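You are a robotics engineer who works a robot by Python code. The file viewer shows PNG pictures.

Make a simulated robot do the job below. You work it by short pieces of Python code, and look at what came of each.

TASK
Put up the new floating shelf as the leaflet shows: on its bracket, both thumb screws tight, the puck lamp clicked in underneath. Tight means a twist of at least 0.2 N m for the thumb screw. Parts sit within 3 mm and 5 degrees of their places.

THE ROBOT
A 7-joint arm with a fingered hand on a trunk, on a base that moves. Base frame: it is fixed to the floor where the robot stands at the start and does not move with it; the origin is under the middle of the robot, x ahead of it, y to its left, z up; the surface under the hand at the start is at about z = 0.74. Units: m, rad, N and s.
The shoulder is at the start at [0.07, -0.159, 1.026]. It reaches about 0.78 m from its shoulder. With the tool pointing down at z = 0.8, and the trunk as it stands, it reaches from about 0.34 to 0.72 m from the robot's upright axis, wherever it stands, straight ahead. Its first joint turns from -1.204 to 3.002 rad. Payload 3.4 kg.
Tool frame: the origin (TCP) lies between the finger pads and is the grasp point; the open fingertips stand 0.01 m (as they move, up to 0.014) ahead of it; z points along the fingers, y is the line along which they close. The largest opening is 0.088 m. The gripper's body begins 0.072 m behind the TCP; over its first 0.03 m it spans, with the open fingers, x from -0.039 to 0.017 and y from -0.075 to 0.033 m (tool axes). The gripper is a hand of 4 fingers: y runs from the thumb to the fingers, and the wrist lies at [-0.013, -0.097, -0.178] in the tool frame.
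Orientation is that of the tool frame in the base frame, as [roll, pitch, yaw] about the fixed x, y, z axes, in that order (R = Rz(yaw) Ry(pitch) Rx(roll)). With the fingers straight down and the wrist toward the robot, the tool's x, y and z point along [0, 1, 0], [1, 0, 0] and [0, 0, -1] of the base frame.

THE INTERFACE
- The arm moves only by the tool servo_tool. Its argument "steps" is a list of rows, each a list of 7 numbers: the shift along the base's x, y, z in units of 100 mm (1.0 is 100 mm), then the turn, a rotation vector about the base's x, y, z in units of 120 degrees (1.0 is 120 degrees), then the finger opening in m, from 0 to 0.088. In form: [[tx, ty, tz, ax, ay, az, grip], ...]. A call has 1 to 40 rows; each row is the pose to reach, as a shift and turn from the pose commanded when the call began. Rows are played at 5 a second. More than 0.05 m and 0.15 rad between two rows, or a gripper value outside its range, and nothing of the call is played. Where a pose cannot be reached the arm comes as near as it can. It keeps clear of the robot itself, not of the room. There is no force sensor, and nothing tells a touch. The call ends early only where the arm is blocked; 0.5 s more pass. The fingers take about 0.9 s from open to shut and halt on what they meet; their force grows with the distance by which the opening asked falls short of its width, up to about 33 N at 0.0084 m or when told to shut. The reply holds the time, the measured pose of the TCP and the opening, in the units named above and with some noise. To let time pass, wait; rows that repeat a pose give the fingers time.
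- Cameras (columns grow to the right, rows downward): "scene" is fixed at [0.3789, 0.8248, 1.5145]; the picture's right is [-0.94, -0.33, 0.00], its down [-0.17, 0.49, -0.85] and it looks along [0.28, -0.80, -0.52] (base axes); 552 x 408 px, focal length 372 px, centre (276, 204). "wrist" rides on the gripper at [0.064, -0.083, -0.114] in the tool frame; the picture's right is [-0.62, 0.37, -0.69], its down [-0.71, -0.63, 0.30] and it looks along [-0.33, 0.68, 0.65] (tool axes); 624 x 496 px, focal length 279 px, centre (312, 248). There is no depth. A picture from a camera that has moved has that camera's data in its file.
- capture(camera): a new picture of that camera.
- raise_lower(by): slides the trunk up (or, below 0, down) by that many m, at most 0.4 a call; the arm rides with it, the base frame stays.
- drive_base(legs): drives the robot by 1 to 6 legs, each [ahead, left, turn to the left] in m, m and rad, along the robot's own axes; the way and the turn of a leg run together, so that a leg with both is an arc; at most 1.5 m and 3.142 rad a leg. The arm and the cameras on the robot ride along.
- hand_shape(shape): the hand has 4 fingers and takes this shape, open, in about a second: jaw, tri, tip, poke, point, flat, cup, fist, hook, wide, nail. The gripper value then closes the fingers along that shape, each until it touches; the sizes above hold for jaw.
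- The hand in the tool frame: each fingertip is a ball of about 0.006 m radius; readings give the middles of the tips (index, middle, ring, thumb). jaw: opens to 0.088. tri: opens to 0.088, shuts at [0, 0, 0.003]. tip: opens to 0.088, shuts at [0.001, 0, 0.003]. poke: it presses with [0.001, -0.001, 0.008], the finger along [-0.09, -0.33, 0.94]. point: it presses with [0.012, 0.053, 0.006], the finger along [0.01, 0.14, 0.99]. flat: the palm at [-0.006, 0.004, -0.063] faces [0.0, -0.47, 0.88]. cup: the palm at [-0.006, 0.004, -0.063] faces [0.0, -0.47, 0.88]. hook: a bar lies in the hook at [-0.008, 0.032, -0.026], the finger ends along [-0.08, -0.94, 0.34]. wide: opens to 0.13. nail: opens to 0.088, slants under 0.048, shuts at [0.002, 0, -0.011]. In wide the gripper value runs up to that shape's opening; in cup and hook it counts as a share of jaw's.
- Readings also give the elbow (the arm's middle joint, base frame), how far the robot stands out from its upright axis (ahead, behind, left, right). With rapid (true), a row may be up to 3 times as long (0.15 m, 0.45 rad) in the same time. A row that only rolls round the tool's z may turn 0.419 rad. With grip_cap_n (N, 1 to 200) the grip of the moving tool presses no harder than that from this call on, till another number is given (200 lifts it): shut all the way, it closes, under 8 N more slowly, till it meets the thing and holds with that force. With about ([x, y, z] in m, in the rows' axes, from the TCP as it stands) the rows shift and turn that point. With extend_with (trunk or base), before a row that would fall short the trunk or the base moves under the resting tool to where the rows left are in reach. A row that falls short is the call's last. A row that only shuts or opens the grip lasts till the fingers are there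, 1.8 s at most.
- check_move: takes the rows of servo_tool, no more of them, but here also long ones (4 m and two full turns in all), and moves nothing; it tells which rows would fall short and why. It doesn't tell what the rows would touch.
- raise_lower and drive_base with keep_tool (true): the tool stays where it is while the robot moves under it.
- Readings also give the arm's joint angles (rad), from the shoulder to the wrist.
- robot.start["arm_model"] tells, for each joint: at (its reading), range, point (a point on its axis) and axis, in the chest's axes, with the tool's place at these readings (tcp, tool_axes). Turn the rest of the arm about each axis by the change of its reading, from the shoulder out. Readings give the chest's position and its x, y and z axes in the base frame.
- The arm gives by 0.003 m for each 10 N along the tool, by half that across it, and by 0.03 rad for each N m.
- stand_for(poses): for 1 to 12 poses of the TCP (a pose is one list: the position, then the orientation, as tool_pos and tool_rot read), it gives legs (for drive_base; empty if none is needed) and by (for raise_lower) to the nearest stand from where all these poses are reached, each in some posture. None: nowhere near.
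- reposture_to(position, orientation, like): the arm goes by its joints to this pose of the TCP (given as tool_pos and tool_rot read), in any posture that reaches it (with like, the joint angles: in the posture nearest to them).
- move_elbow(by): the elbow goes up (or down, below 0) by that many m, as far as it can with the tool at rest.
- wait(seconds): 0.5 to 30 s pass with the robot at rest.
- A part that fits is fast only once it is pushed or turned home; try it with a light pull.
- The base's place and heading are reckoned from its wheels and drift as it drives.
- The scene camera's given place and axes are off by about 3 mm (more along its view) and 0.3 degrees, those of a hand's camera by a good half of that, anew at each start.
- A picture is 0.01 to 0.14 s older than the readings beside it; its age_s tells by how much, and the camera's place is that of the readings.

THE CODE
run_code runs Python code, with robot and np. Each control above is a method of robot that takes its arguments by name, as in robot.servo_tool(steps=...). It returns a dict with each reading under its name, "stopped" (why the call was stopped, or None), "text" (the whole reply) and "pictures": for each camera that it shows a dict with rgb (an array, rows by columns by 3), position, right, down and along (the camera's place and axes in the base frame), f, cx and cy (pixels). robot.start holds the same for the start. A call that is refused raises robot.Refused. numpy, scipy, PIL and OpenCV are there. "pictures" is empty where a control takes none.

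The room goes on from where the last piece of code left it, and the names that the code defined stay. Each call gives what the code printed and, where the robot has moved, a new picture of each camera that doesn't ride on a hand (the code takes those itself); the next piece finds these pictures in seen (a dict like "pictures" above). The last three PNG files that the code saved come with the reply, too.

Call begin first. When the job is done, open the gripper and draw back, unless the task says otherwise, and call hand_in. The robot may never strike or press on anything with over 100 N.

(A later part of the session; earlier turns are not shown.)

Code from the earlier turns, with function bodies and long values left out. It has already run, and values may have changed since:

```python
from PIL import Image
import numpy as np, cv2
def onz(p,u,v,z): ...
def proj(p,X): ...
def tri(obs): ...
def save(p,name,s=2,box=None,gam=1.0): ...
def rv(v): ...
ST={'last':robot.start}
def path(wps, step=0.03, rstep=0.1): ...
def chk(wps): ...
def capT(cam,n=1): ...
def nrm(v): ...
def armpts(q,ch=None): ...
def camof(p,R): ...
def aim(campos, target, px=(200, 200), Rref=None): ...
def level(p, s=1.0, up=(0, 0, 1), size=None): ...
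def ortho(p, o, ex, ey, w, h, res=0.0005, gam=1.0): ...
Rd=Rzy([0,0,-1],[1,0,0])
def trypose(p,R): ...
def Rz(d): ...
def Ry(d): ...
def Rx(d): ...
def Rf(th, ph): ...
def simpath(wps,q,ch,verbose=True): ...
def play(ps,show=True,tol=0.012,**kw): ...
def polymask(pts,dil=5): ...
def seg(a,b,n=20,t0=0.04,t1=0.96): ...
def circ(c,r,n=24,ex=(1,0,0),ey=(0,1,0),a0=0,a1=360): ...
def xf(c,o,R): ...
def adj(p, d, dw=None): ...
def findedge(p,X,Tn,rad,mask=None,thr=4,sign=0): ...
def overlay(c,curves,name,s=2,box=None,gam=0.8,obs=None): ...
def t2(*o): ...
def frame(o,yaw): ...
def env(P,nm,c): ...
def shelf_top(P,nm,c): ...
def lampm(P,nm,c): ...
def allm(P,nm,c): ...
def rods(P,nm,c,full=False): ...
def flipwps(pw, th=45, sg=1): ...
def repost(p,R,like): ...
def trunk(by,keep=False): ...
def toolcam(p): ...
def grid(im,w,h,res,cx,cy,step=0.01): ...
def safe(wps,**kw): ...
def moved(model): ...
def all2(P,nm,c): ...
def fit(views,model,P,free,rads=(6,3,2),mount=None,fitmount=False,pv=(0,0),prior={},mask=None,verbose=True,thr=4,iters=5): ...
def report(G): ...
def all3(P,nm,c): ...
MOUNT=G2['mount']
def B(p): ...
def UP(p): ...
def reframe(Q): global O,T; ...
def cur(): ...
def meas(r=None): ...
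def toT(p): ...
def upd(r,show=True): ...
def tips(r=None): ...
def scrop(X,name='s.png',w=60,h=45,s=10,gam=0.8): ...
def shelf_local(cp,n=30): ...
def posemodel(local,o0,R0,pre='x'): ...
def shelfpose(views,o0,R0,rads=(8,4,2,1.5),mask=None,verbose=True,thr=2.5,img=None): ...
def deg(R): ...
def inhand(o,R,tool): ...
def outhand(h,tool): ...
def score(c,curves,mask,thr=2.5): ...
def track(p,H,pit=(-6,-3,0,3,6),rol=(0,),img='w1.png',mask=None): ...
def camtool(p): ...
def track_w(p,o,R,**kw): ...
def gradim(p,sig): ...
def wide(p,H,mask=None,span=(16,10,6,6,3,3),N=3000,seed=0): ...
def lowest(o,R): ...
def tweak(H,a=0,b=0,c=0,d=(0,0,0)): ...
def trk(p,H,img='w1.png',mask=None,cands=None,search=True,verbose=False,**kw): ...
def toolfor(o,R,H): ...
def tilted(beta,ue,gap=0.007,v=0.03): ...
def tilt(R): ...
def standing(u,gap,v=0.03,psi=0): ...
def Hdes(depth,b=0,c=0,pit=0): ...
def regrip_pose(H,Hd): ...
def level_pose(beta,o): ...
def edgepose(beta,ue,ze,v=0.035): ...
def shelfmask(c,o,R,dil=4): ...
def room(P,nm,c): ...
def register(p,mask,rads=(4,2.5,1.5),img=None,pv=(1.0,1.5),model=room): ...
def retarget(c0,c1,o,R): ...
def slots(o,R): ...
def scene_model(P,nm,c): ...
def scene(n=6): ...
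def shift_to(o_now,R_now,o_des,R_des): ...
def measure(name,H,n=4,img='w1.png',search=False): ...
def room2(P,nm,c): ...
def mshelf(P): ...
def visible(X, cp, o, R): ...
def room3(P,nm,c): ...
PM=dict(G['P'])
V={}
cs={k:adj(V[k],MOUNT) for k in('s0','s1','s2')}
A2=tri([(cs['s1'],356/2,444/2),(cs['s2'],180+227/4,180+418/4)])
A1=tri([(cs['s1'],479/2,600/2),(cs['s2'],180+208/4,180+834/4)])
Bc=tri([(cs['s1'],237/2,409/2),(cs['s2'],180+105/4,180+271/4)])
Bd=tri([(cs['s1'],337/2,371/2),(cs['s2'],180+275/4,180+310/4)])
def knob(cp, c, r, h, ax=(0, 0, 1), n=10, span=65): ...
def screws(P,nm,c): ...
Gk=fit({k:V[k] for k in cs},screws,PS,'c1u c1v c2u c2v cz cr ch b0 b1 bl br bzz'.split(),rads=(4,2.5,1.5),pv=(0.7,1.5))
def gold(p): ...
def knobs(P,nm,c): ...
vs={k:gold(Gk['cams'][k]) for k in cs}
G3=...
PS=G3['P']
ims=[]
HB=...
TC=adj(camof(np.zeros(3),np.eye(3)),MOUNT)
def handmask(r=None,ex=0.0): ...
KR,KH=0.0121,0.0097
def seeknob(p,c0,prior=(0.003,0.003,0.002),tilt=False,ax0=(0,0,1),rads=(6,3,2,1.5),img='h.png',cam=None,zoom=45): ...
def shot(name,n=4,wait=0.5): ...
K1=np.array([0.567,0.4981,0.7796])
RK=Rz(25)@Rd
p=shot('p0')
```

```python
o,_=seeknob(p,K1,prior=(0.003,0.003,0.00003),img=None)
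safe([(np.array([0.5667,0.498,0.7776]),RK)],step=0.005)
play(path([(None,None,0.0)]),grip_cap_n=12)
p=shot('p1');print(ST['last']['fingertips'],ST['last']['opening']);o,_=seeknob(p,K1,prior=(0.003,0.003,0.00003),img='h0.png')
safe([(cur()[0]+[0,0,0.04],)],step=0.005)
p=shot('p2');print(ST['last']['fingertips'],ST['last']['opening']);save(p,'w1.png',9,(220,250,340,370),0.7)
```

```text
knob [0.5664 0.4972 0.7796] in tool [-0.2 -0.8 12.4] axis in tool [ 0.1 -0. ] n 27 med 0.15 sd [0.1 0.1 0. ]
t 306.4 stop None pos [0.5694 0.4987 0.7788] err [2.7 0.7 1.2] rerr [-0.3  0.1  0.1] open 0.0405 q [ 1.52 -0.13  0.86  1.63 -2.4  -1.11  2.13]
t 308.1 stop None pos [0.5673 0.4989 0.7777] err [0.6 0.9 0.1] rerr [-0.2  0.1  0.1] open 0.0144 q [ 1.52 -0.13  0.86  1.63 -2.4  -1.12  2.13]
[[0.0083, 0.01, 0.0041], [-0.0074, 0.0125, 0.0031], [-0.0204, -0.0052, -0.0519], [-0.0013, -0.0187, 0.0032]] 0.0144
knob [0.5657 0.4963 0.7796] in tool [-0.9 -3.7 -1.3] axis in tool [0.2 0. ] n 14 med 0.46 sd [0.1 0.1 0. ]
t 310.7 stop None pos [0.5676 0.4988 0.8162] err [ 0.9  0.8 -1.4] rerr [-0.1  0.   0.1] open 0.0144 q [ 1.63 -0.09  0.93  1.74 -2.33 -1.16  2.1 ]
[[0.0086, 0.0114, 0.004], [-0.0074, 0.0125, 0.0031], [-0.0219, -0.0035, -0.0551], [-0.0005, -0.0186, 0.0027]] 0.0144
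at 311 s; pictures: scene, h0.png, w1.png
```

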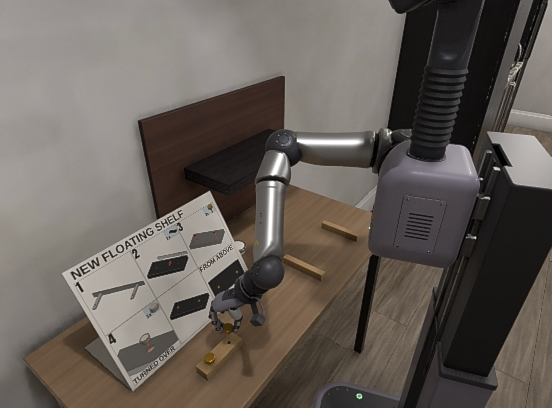

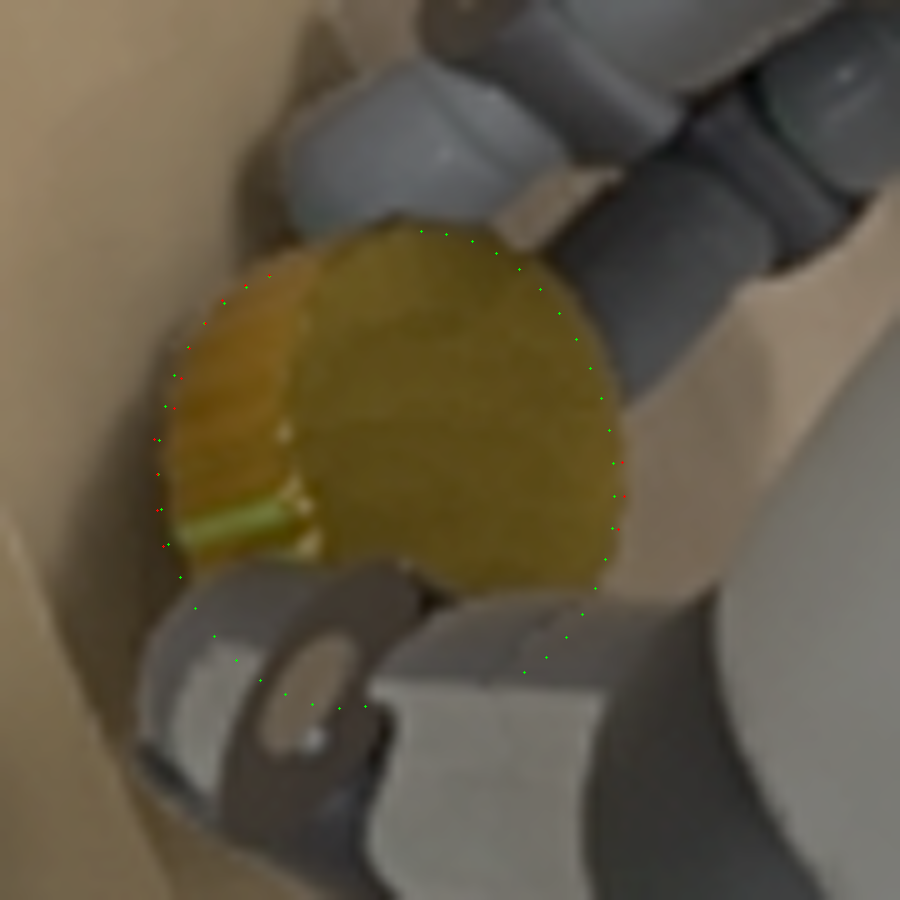

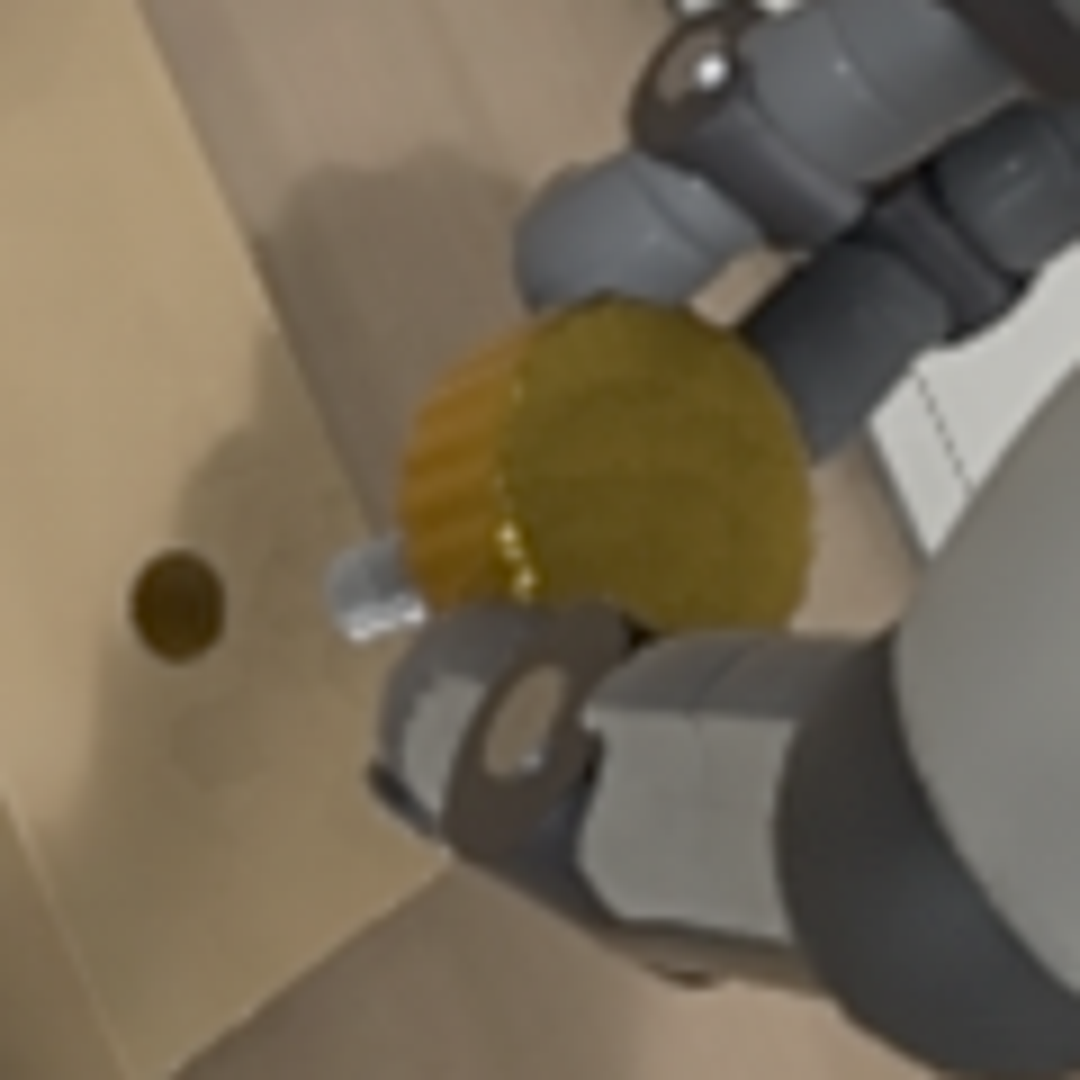

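```python
def hole(s): o,R=mshelf(PM);return o+R@[PM['ha'],s*0.13,0.019]
HL,HR=hole(1),hole(-1);print(HL,HR)
RI=Rz(50)@Rd
safe([([0.58,0.45,0.93],RK),([0.64,0.32,1.08],RK),([0.76,0.20,1.11],RI),(HL+[0,0,0.06],RI)],step=0.025)
p=shot('p3',n=8);print(ST['last']['fingertips'])
def zoomimg(p,name,box=(215,255,335,365),s=10,gam=0.55): save(p,name,s,box,gam)
zoomimg(p,'w1.png')
```

```text
[0.8454 0.18   1.0286] [ 0.8454 -0.08    1.0285]
t 316.8 stop None pos [0.8479 0.1785 1.0851] err [ 2.5 -1.5 -3.6] rerr [-0.2 -0.1  0.1] open 0.0145 q [ 2.1   1.08  1.13  1.51 -1.22 -0.99 -0.18]
[[0.0086, 0.0114, 0.004], [-0.0079, 0.0124, 0.0029], [-0.0219, -0.0035, -0.0551], [-0.001, -0.0178, 0.0013]]
at 317 s; pictures: scene, w1.png
```

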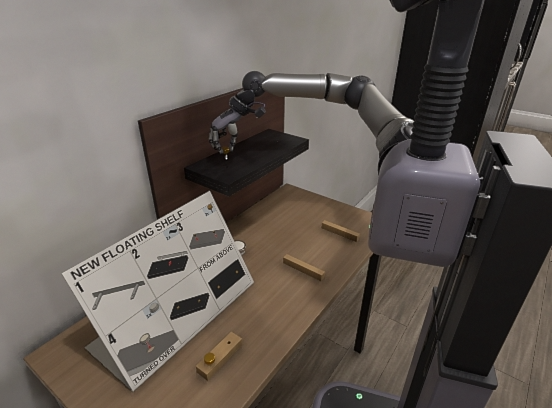

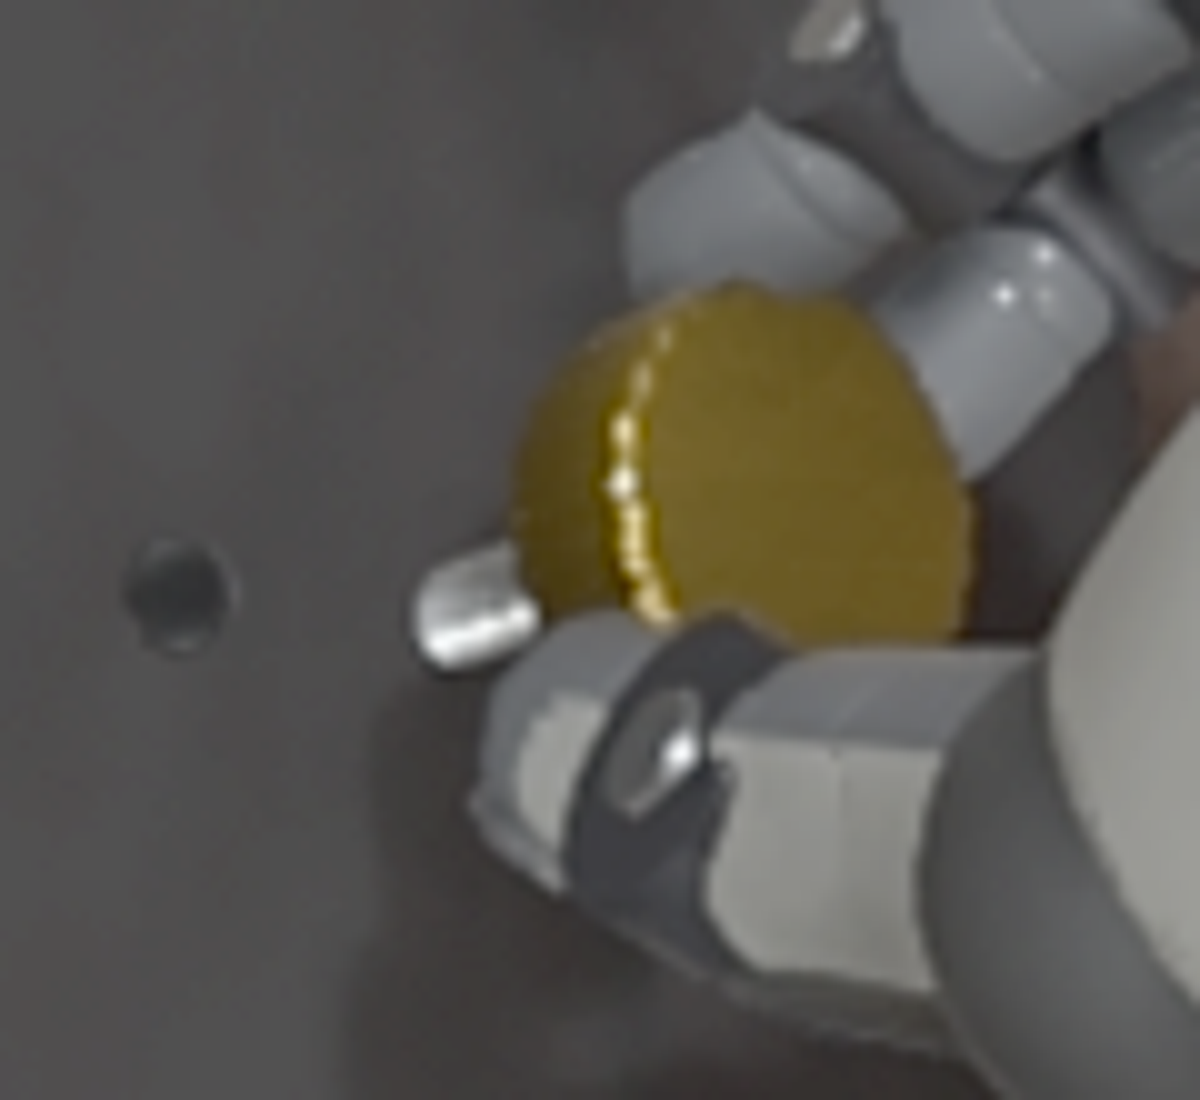

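```python
def thumbmask(r=None):
    r=r or ST['last'];ft=np.array(r['fingertips']);m=HB.astype(np.uint8).copy()
    for t in np.linspace(0,1,14):
        X=ft[3]+(np.array([0,-.031,-.04])-ft[3])*t;d=(X-TC['position'])@TC['along'];uv=proj(TC,X)
        cv2.circle(m,(int(uv[0]),int(uv[1])),int(np.ceil(279*(0.0072+0.002*min(1,3*t))/d))+1,1,-1)
    return m>0
def screwcurves(cp,c,ax,L,rs=0.003):
    # ax: outward normal of the top face
    K=knob(cp,c,KR,KH,ax,n=20,span=87);d=cp-c;ex=nrm(d-ax*(d@ax));ey=np.cross(ax,ex)
    K['S1']=seg(c+ey*KR,c+ey*KR-ax*KH,4,.2,.8);K['S2']=seg(c-ey*KR,c-ey*KR-ax*KH,4,.2,.8)
    S={'tip':circ(c-ax*L,rs,7,ex,ey,-80,80),'s1':seg(c+ey*rs-ax*(L-0.007),c+ey*rs-ax*L,4,0,.9),'s2':seg(c-ey*rs-ax*(L-0.007),c-ey*rs-ax*L,4,0,.9)}
    return K,S
def fitscrew(p,c0,ax0=(0,0,-1),L=0.034,free=('u','v','z','a','b','L'),pr=None,img='h.png',shank=True,rads=(5,3,2,1.5),tm=None):
    c=toolcam(p);tm=thumbmask() if tm is None else tm;g=gold(c);g['mask']=tm;c['mask']=tm
    def get(P): return np.array(c0)+[P['u'],P['v'],P['z']],rv([P['a'],P['b'],0])@nrm(ax0),P['L']
    def m(P,nm,cam): return screwcurves(cam['position'],*get(P),P['rs'])[0 if nm=='g' else 1]
    G=fit({'g':g,'c':c} if shank else {'g':g},m,dict(u=0.,v=0.,z=0.,a=0.,b=0.,L=L,rs=.003),list(free),rads=rads,mount=np.zeros(6),thr=6,prior={**dict(u=.003,v=.003,z=.002,a=.08,b=.08,L=.004,rs=.0005),**(pr or {})})
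    o,ax,L=get(G['P']);report(G)
    K,S=screwcurves(c['position'],o,ax,L,G['P']['rs'])
    if img: overlay(c,{**K,**S},img,10,(215,255,335,365),0.55,{**G['obs']['g'],**G['obs'].get('c',{})})
    print('top',np.round(o*1e3,1),'tip',np.round((o-ax*L)*1e3,1),'lean deg',np.round(np.degrees(-ax[:2]),1),'L',round(L*1e3,1))
    return o,ax,L
TM=thumbmask()
sc=fitscrew(p,[-0.0003,-0.002,-0.0015],free=('u','v','z','a','b','L','rs'))
for k in('p1','p2'): fitscrew(V[k],[-0.0003,-0.002,-0.0015],img=None,shank=k=='p2',free=('u','v','z','a','b')+(('L',) if k=='p2' else ()))
```

```text
n 40 med 0.209 in<.7 0.92 u=-1.9(0.5) v=1.3(0.8) z=1.9(1.3) a=37.8(21.5) b=-33.2(20.9) L=33.1(1.3) rs=2.8(0.1)
g F:12/0.2 N:11/0.0 S2:4/-0.2
c tip:7/0.0 s1:2/-0.4 s2:4/-0.1
top [-2.2 -0.7  0.4] tip [-3.3 -1.9 33.4] lean deg [-1.9 -2.2] L 33.1
n 29 med 0.179 in<.7 0.9 u=0.0(0.3) v=-1.0(0.4) z=0.8(0.8) a=-94.0(40.8) b=-134.7(25.9)
g F:14/-0.0 N:11/0.0 S2:4/0.0
top [-0.3 -3.  -0.7] tip [-4.8  0.1 32.8] lean deg [-7.7  5.4] L 34.0
n 39 med 0.168 in<.7 0.9 u=-0.6(0.3) v=-0.2(0.6) z=0.9(0.9) a=10.8(20.5) b=-51.0(18.8) L=33.0(1.3)
g F:14/0.0 N:11/0.1 S2:4/-0.3
c tip:7/-0.0 s1:2/0.1 s2:1/-0.4
top [-0.9 -2.2 -0.6] tip [-2.6 -2.5 32.4] lean deg [-2.9 -0.6] L 33.0
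at 317 s; pictures: h.png
```

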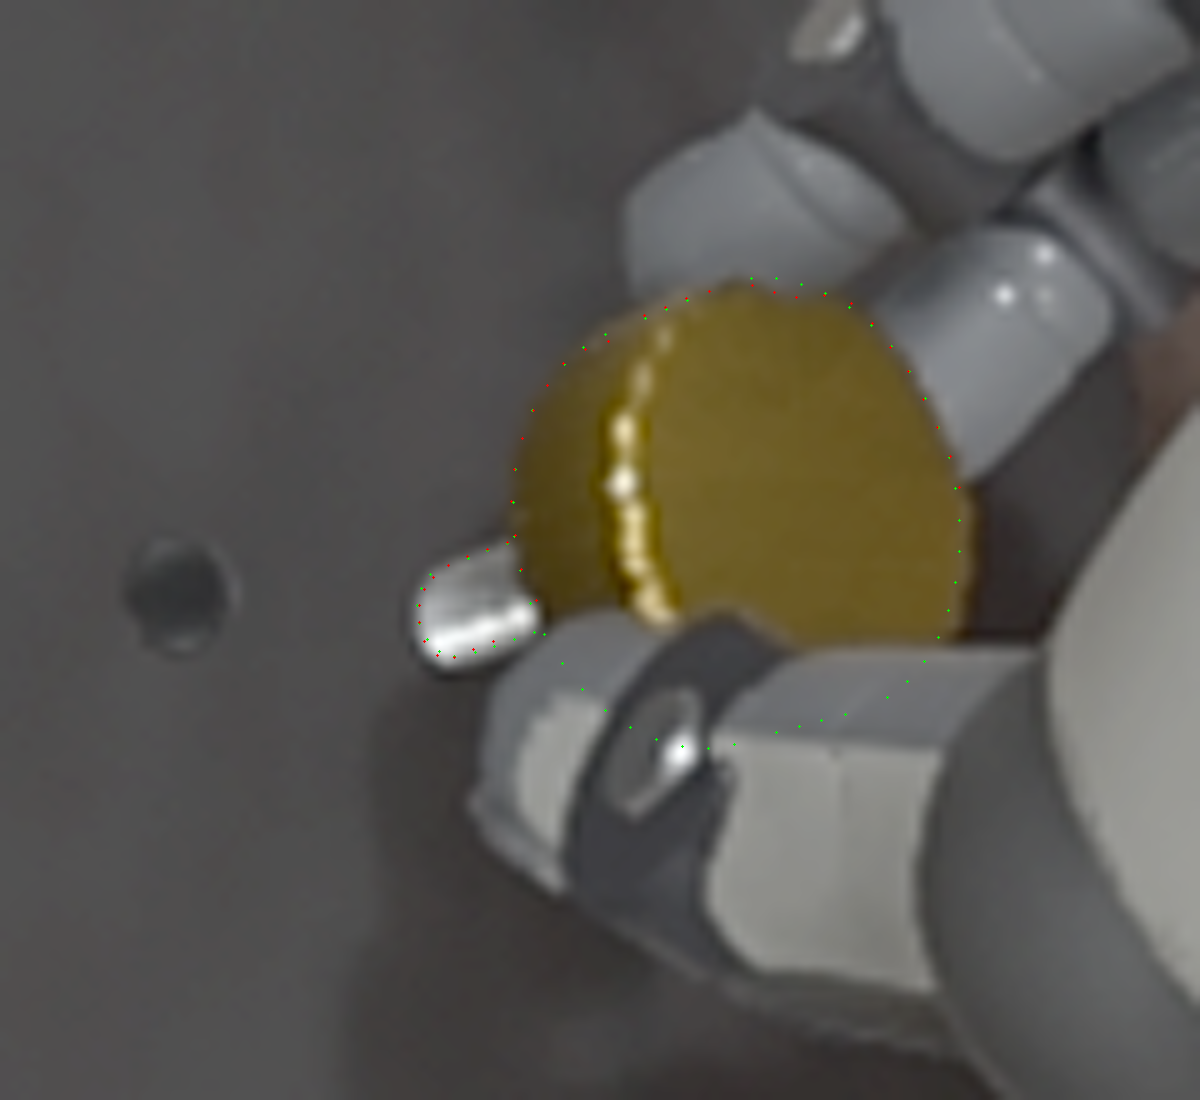

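```python
def truetool(c):
    M=np.array([c['right'],c['down'],c['along']]).T;M0=np.array([TC['right'],TC['down'],TC['along']]).T
    R=M@M0.T;return c['position']-R@TC['position'],R
def discmask(X,rad):
    m=np.zeros((496,624),np.uint8)
    for x in X:
        uv=proj(TC,x);cv2.circle(m,(int(uv[0]),int(uv[1])),int(279*rad/((x-TC['position'])@TC['along']))+2,1,-1)
    return m>0
def locate(p,extra=None,verbose=False,img=None,holes=True):
    q=dict(p);q['mask']=p['hm'] if extra is None else p['hm']|extra
    def m(P,nm,c):
        M=room3(P,nm,c)
        if not holes: M.pop('shL',0);M.pop('shR',0)
        return M
    G=fit({'g':q},m,PM,[],rads=(4,2.5,1.5),pv=(1.0,1.5),thr=2.5,verbose=verbose)
    if verbose: report(G);print(np.round(G['DW'],1),np.round(G['sd'],2))
    c=G['cams']['g']
    if img: overlay(c,m(PM,'g',p),img,2,None,0.6,G['obs']['g'])
    return c,truetool(c)
TOP=np.array([-0.0006,-0.0025,-0.001]);TIP=np.array([-0.0024,-0.0027,0.032])
def smask(): return discmask([TOP,TOP+[0,0,0.01]],0.014)|discmask([TOP+(TIP-TOP)*t for t in(.6,.8,1)],0.004)
def tipservo(target,name,fixrot=True,n=4):
    p=shot(name,n=n);c,(t,R)=locate(p,smask(),verbose=True);tip=t+R@TIP;ax=R@nrm(TIP-TOP)
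    print('tip err mm',np.round((tip-target)*1e3,1),'lean',np.round(np.degrees(ax[:2]),1))
    D=rv(np.cross(ax,[0,0,-1])) if fixrot else np.eye(3);pc,Rc=cur()
    return (target+D@(pc-tip),D@Rc),p,c,tip
w,p,c,tip=tipservo(HL+[0,0,0.010],'p4');safe([w],step=0.006,rstep=0.03)
w,p,c,tip=tipservo(HL+[0,0,0.003],'p4');safe([w],step=0.003,rstep=0.03)
w,p,c,tip=tipservo(HL+[0,0,0.003],'p4',n=8)
sc=fitscrew(p,TOP,-(TIP-TOP),L=0.033,free=('u','v','z','a','b'),pr=dict(z=0.0003),img=None)
overlay(c,{'h':circ(HL,0.0035,16),'t':circ(tip,0.003,12)},'w1.png',14,(230,270,310,350),0.5);
```

```text
n 75 med 0.094 in<.7 0.91 
g pL:12/-0.1 pTb:6/0.0 sFP:15/-0.0 sFT:14/0.0 sFL:4/-0.1 sBT:3/0.1 sLT:13/0.1 shL:8/0.1
[[ 0.7  1.5  0.8  0.1 -0.8  1. ]] [0.12 0.16 0.16 0.66 0.65 0.37]
tip err mm [ 4.3 -4.7 15.4] lean [ 2.4 -2.2]
t 319.5 stop None pos [0.8431 0.1821 1.073 ] err [ 0.6 -1.3 -0.5] rerr [-0.1 -0.2  0.3] open 0.0143 q [ 2.07  1.09  1.13  1.51 -1.18 -0.96 -0.2 ]
n 69 med 0.11 in<.7 0.93 
g pL:12/-0.1 pT:6/-0.0 sFP:12/-0.0 sFT:14/0.1 sFL:4/-0.0 sBT:4/-0.1 sLT:12/0.1 shL:5/-0.2
[[ 0.3 -0.1  0.2  0.3  0.1  0.6]] [0.11 0.15 0.16 0.61 0.68 0.39]
tip err mm [-2.   0.7 10. ] lean [ 0.1 -0.1]
t 321.5 stop None pos [0.8459 0.183  1.0639] err [1.2 0.4 0.4] rerr [-0.1  0.3  0.2] open 0.0151 q [ 2.05  1.08  1.12  1.5  -1.16 -0.95 -0.21]
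n 65 med 0.116 in<.7 0.94 
g pL:11/-0.1 pT:5/0.0 sFP:14/0.0 sFT:13/0.0 sFL:4/-0.1 sBT:4/0.0 sLT:12/0.0 shL:2/1.0
[[-0.5  0.8 -0.1 -0.3 -0.4  3.7]] [0.11 0.14 0.16 0.61 0.67 0.39]
tip err mm [-0.3  0.8  0. ] lean [-0.4  0.1]
n 41 med 0.184 in<.7 0.88 u=-0.8(0.1) v=1.0(0.2) z=0.3(0.3) a=9.8(5.0) b=21.8(3.9)
g F:12/0.3 N:11/0.1 S2:4/-0.1
c tip:7/0.2 s1:3/-1.0 s2:4/0.1
top [-1.4 -1.5 -0.7] tip [-2.5 -2.  32.2] lean deg [-1.9 -0.9] L 33.0
at 322 s; pictures: scene, w1.png
```

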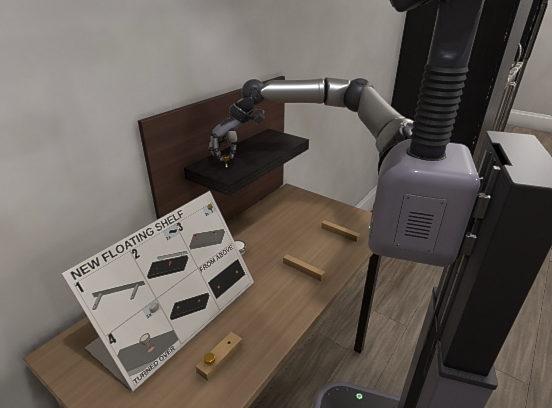

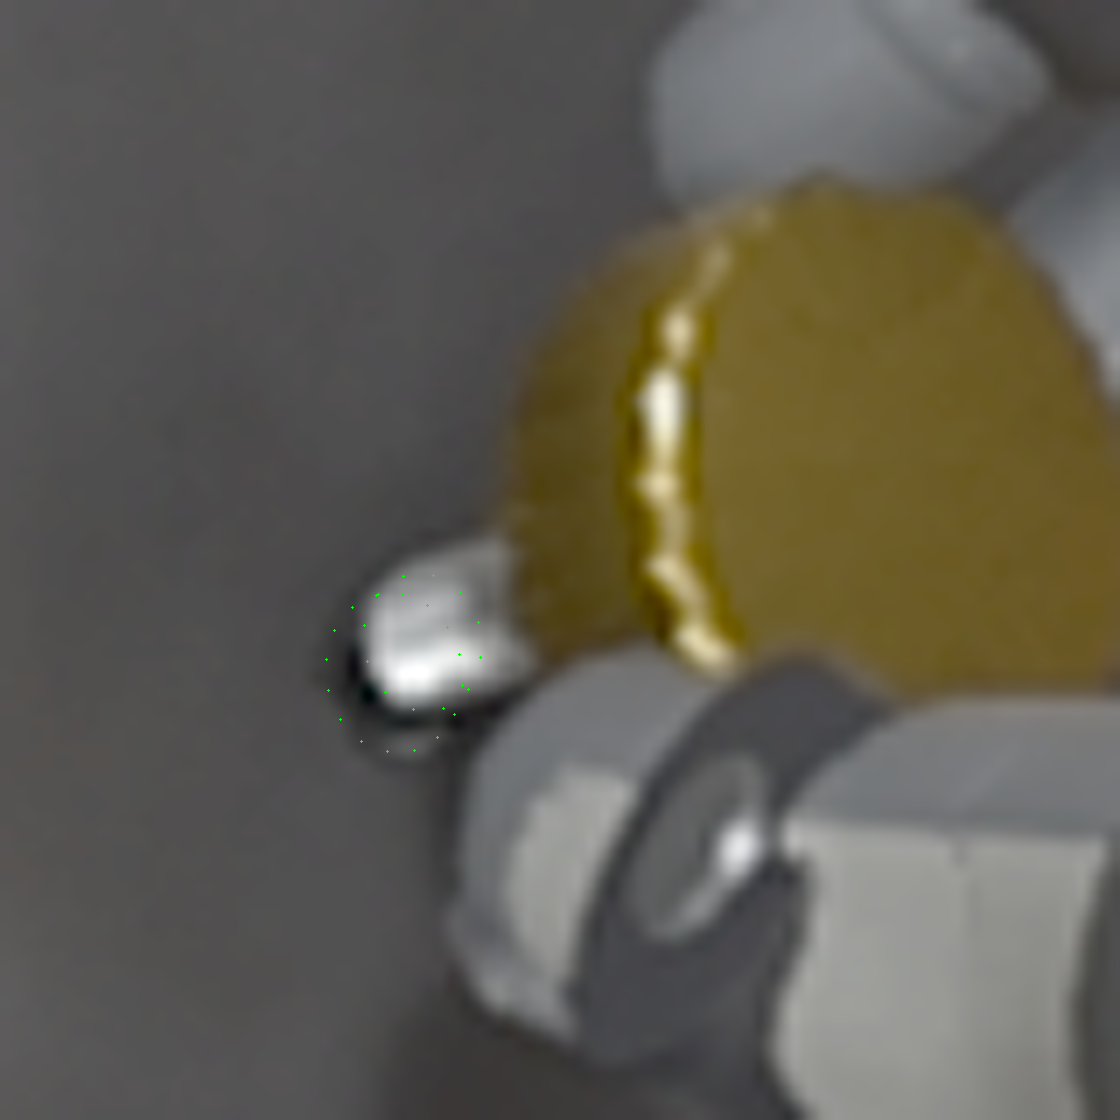

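```python
TOP=sc[0];TIP=sc[0]-sc[1]*sc[2]
for i in range(4):
    w,p,c,tip=tipservo(HL+[0,0,0.0015],'p4',fixrot=(i==0))
    e=tip-HL-[0,0,0.0015]
    if np.linalg.norm(e[:2])<0.0004 and abs(e[2])<0.001: break
    safe([w],step=0.003,rstep=0.03)
sc=fitscrew(p,TOP,-(TIP-TOP),L=0.033,free=('u','v','z','a','b'),pr=dict(z=0.0003),img=None)
overlay(c,{'h':circ(HL,0.0035,16),'t':circ(tip,0.003,12)},'w1.png',14,(230,270,310,350),0.5);
```

```text
n 65 med 0.122 in<.7 0.97 
g pL:11/-0.2 pT:5/-0.0 sFP:14/-0.0 sFT:13/0.1 sFL:4/-0.2 sBT:4/-0.0 sLT:12/0.1 shL:2/0.9
[[-0.5  0.8 -0.1 -0.2 -0.4  3.6]] [0.11 0.14 0.16 0.61 0.66 0.39]
tip err mm [0.2 1.2 1.4] lean [-1.7  0.4]
t 323.2 stop None pos [0.845  0.1809 1.0618] err [ 1.6 -0.8 -0.3] rerr [0.2 0.1 0.2] open 0.0152 q [ 2.06  1.1   1.11  1.53 -1.2  -0.92 -0.19]
n 61 med 0.103 in<.7 0.95 
g pL:11/-0.1 pT:5/0.0 sFP:13/-0.0 sFT:12/0.1 sFL:4/-0.0 sBT:4/-0.0 sLT:12/0.1
[[-0.2  0.4  0.6 -0.5  0.2  0.6]] [0.1  0.15 0.17 0.62 0.67 0.4 ]
tip err mm [0.5 0.3 0.2] lean [0.1 0.2]
t 324.0 stop None pos [0.8452 0.181  1.0618] err [ 2.3 -0.3 -0.1] rerr [0.2 0.  0.2] open 0.0152 q [ 2.07  1.1   1.11  1.54 -1.2  -0.92 -0.19]
n 62 med 0.081 in<.7 0.94 
g pL:12/-0.1 pT:5/-0.1 sFP:13/0.0 sFT:12/0.1 sFL:4/-0.0 sBT:4/-0.1 sLT:12/0.1
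[[ 0.  -0.5 -0.2  1.6 -0.7  0.8]] [0.11 0.15 0.17 0.61 0.67 0.39]
tip err mm [-0.1  0.6  0.1] lean [0.1 0.2]
t 325.1 stop None pos [0.8444 0.1809 1.0623] err [1.4 0.1 0.5] rerr [0.2 0.  0.2] open 0.0152 q [ 2.07  1.1   1.11  1.54 -1.2  -0.92 -0.2 ]
n 62 med 0.097 in<.7 0.95 
g pL:11/-0.1 pT:5/-0.0 sFP:14/0.0 sFT:12/0.1 sFL:4/-0.1 sBT:4/-0.0 sLT:12/0.1
[[ 0.4  1.3  0.2  1.1 -0.5  0.1]] [0.1  0.15 0.17 0.61 0.67 0.39]
tip err mm [ 0.8 -0.3 -0. ] lean [0.1 0.2]
t 326.1 stop None pos [0.8443 0.1812 1.0629] err [2.1 0.1 1.1] rerr [0.2 0.  0.2] open 0.0152 q [ 2.07  1.1   1.11  1.54 -1.2  -0.92 -0.19]
n 38 med 0.213 in<.7 0.95 u=0.4(0.1) v=0.1(0.2) z=0.2(0.3) a=1.3(5.0) b=-6.2(4.0)
g F:12/0.2 N:11/0.1 S2:4/-0.2
c tip:7/0.0 s2:4/-0.1
top [-1.1 -1.4 -0.5] tip [-2.3 -1.9 32.4] lean deg [-2.2 -1. ] L 33.0
at 326 s; pictures: scene, w1.png
```

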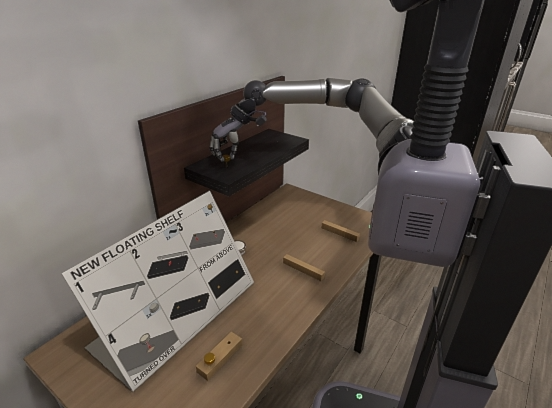

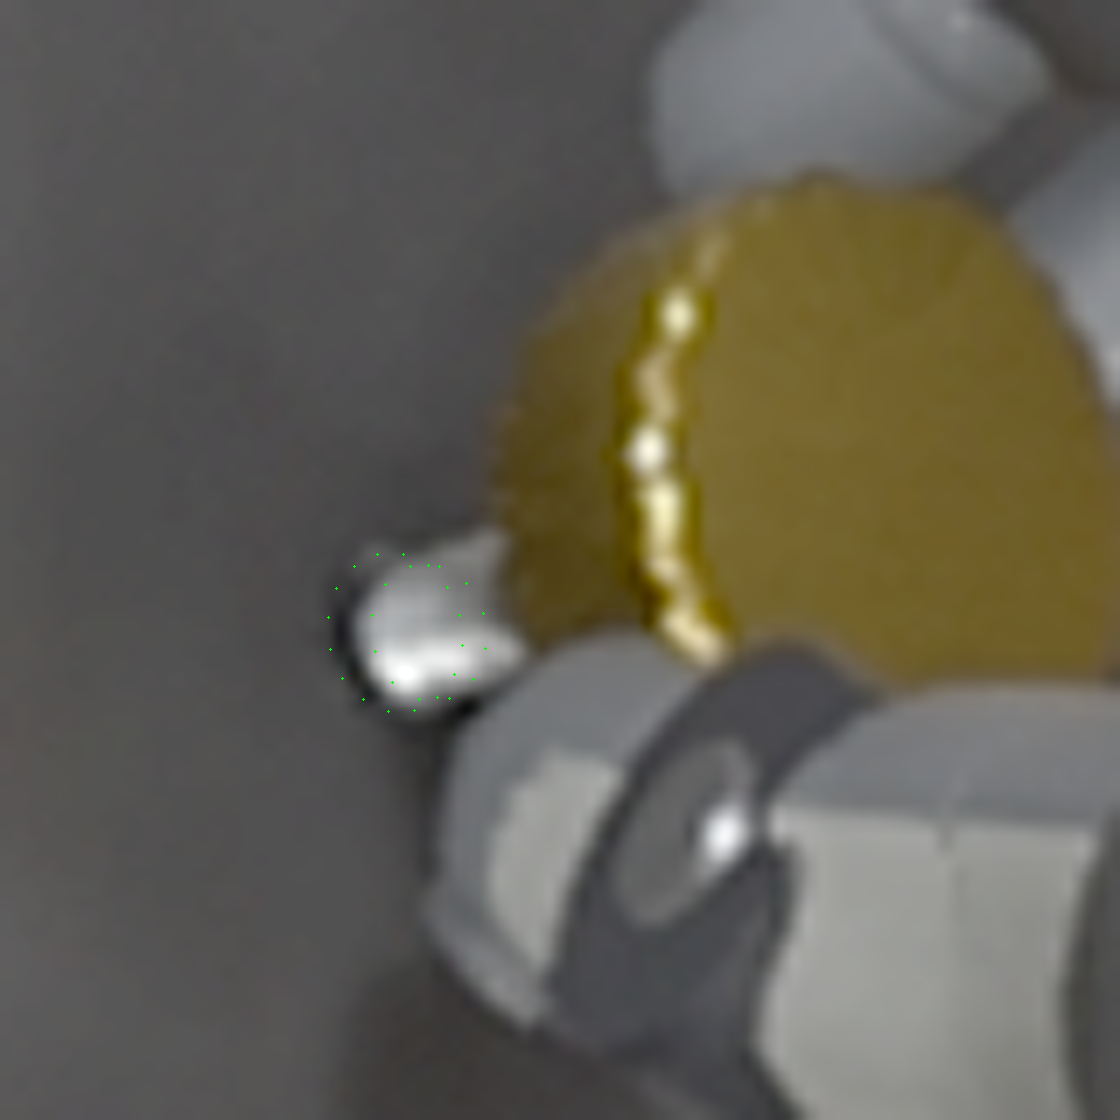

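```python
def knobcheck(name,target,zoom=True):
    p=shot(name,n=4);c,(t,R)=locate(p,smask(),holes=False)
    o,ax,_=fitscrew(p,TOP,-(TIP-TOP),L=0.033,free=('u','v','z','a','b'),pr=dict(u=.001,v=.001,z=0.001,a=.02,b=.02),img=None,shank=False)
    print('tool rel hole',np.round((t-target)*1e3,1),'knob top rel hole',np.round((t+R@o-target)*1e3,1),'fingers',ST['last']['fingertips'])
    if zoom: overlay(c,{'h':circ(target,0.0035,16)},'w1.png',10,(225,255,335,365),0.5)
    return p,c,t,R,o
safe([(cur()[0]+[0,0,-0.005],)],step=0.001)
p,c,t,R,o=knobcheck('p5',HL)
```

```text
t 327.6 stop None pos [0.8428 0.181  1.056 ] err [ 0.5 -0.  -0.8] rerr [0.2 0.  0.2] open 0.0146 q [ 2.06  1.11  1.1   1.55 -1.21 -0.9  -0.19]
n 25 med 0.212 in<.7 0.88 u=-0.3(0.3) v=0.3(0.5) z=0.1(0.6) a=7.6(15.7) b=-5.5(14.7)
g F:11/0.1 N:10/0.1 S2:4/-0.1
top [-1.7 -1.2 -0.6] tip [-3.  -2.  32.3] lean deg [-2.2 -1.3] L 33.0
tool rel hole [-1.3  2.  28.3] knob top rel hole [-0.7 -0.1 28.9] fingers [[0.0059, 0.0111, 0.0038], [-0.0079, 0.0124, 0.0029], [-0.0219, -0.0035, -0.0551], [0.0004, -0.0175, 0.0019]]
at 328 s; pictures: scene, w1.png
```

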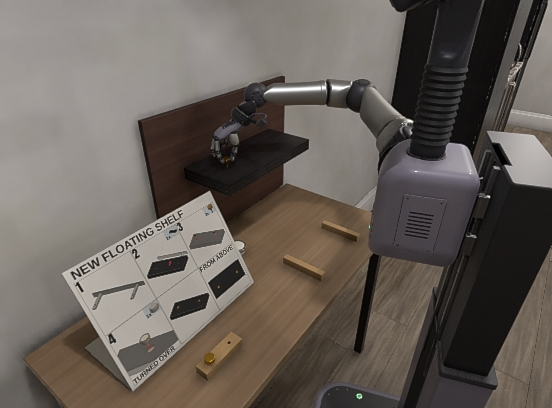

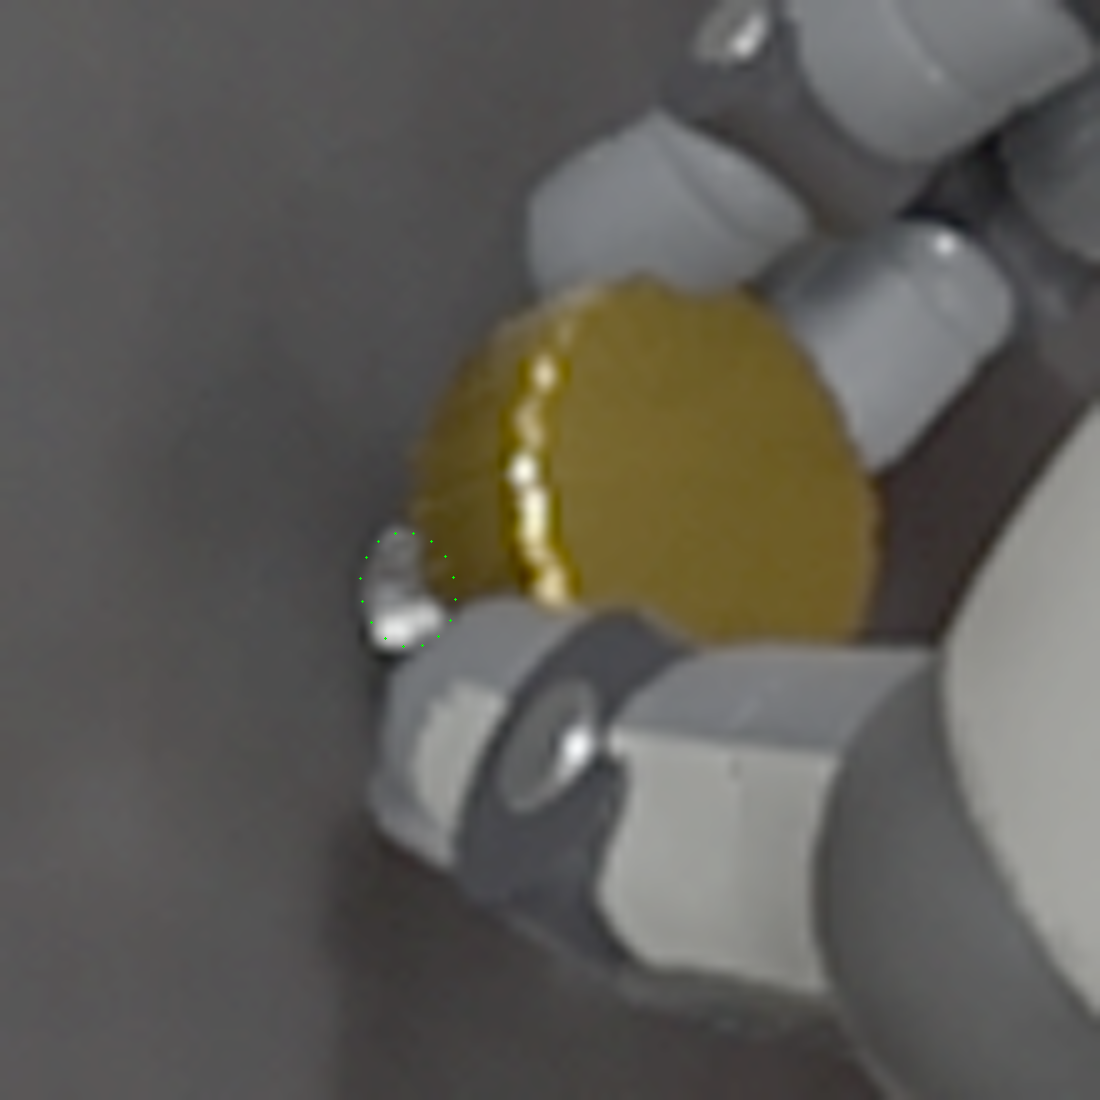

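```python
safe([(cur()[0]+[0.0003,0,-0.0085],)],step=0.0015)
p,c,t,R,o=knobcheck('p5',HL,zoom=False)
play(path([(None,None,0.042)]))
def knobheight(Hh,h0,name='q',img='h.png',n=4,wait=0.5):
    p=shot(name,n=n,wait=wait);ex=np.zeros((496,624),np.uint8);c0=adj(p,MOUNT);uv=proj(c0,Hh+[0,0,h0-0.005]);cv2.circle(ex,(int(uv[0]),int(uv[1])),40,1,-1)
    c,(t,R)=locate(p,ex>0,holes=False)
    q=gold(c);q['mask']=thumbmask()
    def m(P,nm,cam): return screwcurves(cam['position'],Hh+[P['u'],P['v'],P['z']],np.array([0,0,1.]),0.033)[0]
    G=fit({'g':q},m,dict(u=0.,v=0.,z=h0),['u','v','z'],rads=(6,3,2,1.5),mount=np.zeros(6),thr=8,prior=dict(u=.00004,v=.00004,z=.01),verbose=False)
    al=np.concatenate(list(G['det'].values()));h=G['P']['z']
    if img: overlay(c,m(G['P'],'g',q),img,10,(225,255,335,365),0.55,G['obs']['g'])
    print('knob height %.2f'%(h*1e3),'lat',round(G['P']['u']*1e3,2),round(G['P']['v']*1e3,2),'n',len(al),'med %.2f'%np.median(abs(al)),'tool rel hole',np.round((t-Hh)*1e3,1),'cmd-true',np.round((cur()[0]-t)*1e3,1))
    return h,t,R
h,t,R=knobheight(HL,0.019)
```

```text
t 329.8 stop None pos [0.8437 0.1812 1.049 ] err [1.1 0.1 0.7] rerr [0.2 0.  0.2] open 0.014 q [ 2.05  1.11  1.09  1.56 -1.22 -0.88 -0.19]
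n 26 med 0.336 in<.7 0.73 u=0.1(0.3) v=-0.2(0.4) z=-0.1(0.6) a=-8.6(16.0) b=1.5(15.1)
g F:11/0.1 N:11/0.0 S2:4/-0.2
top [-1.4 -1.7 -0.8] tip [-2.4 -2.  32.2] lean deg [-1.8 -0.4] L 33.0
tool rel hole [-1.   1.9 20.9] knob top rel hole [-1.  -0.3 21.6] fingers [[0.0075, 0.0107, 0.0037], [-0.0073, 0.013, 0.0041], [-0.0219, -0.0035, -0.0551], [-0.0006, -0.0167, 0.0017]]
t 331.8 stop None pos [0.8439 0.1807 1.0487] err [ 1.4 -0.3  0.4] rerr [0.2 0.  0.2] open 0.0427 q [ 2.05  1.11  1.09  1.55 -1.21 -0.88 -0.19]
knob height 20.72 lat -0.01 0.04 n 28 med 0.48 tool rel hole [-0.8  1.6 20.8] cmd-true [-2.  -0.5 -1.2]
at 332 s; pictures: scene, h.png
```

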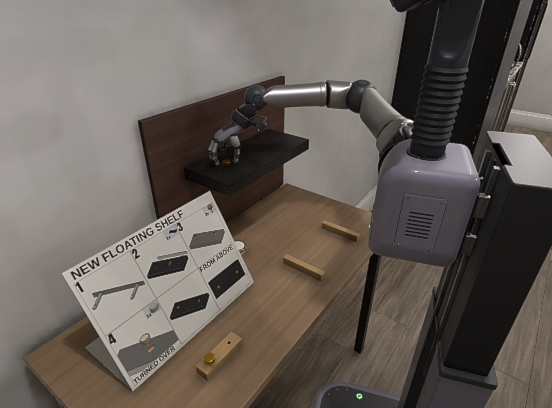

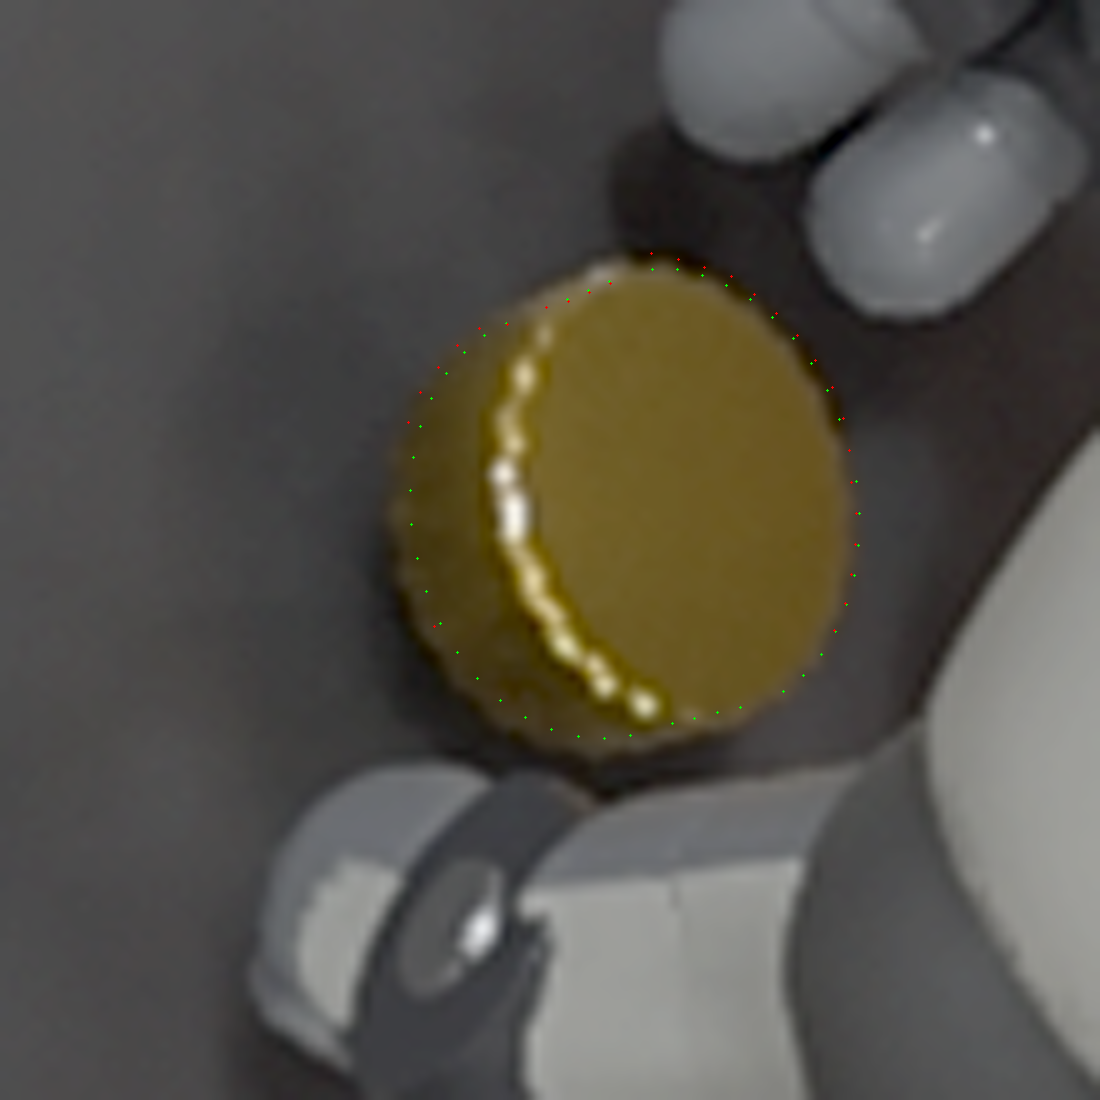

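```python
def gold2(p):
    I=p['rgb'].astype(np.float32);g=np.clip(((I[...,0]+I[...,1])/2-I[...,2])*3,0,255)
    q={k:v for k,v in p.items() if k!='f32'};q['rgb']=np.repeat(g[...,None],3,2).astype(np.uint8);return q
def knobfit(p,Hh,h0,img='h.png',tm=None):
    ex=np.zeros((496,624),np.uint8);c0=adj(p,MOUNT);uv=proj(c0,Hh+[0,0,h0-0.005]);cv2.circle(ex,(int(uv[0]),int(uv[1])),40,1,-1)
    c,(t,R)=locate(p,ex>0,holes=False)
    q=gold2(c);q['mask']=thumbmask() if tm is None else tm
    def m(P,nm,cam): return screwcurves(cam['position'],Hh+[P['u'],P['v'],P['z']],np.array([0,0,1.]),0.033)[0]
    G=fit({'g':q},m,dict(u=0.,v=0.,z=h0),['u','v','z'],rads=(6,3,2,1.5),mount=np.zeros(6),thr=3,prior=dict(u=.00005,v=.00005,z=.01),verbose=False)
    al=np.concatenate(list(G['det'].values()));h=G['P']['z']
    if img: overlay(c,m(G['P'],'g',q),img,8,(225,255,335,365),0.55,G['obs']['g'])
    print('knob height %.2f'%(h*1e3),'lat',round(G['P']['u']*1e3,2),round(G['P']['v']*1e3,2),'n',len(al),'med %.2f'%np.median(abs(al)),'tool rel hole',np.round((t-Hh)*1e3,1),'cmd-true',np.round((cur()[0]-t)*1e3,1))
    return h,t,R
def knobheight(Hh,h0,name='q',img='h.png',n=4,wait=0.5): return knobfit(shot(name,n=n,wait=wait),Hh,h0,img)
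h,t,R=knobfit(V['q'],HL,0.020)
def arc(p0,a0,a1,dz,g=None,da=7.5):
    n=max(1,int(np.ceil(abs(a1-a0)/da)));return [(np.array(p0)+[0,0,dz*k/n],Rz(a0+(a1-a0)*k/n)@Rd,g) for k in range(1,n+1)]
A0,A1=60,-60
P0=HL+[0,0,h-0.002]+(cur()[0]-t)
print(chk([(P0,Rz(A0)@Rd)]+arc(P0,A0,A1,0,da=30)))
safe([(P0,Rz(A0)@Rd,0.04)],step=0.003,rstep=0.06)
h,t,R=knobheight(HL,h)
```

```text
knob height 19.78 lat -0.05 0.07 n 35 med 0.32 tool rel hole [-0.8  1.6 20.8] cmd-true [-2.  -0.5 -1.2]
every row is in reach
fingertips at the last pose, as now bent (base frame): [[0.874, -0.095, 1.043], [0.86, -0.099, 1.043], [0.839, -0.07, 1.093], [0.854, -0.043, 1.044]]
t 333.5 stop None pos [0.8441 0.1794 1.0456] err [ 0.7 -0.1  0.3] rerr [ 0.1 -0.2  0.2] open 0.041 q [ 2.    1.08  1.13  1.48 -1.1  -0.94 -0.46]
knob height 19.74 lat -0.08 0.1 n 37 med 0.37 tool rel hole [ 0.6  0.7 17.3] cmd-true [-2.6 -1.2 -0.7]
at 334 s; pictures: scene, h.png
```

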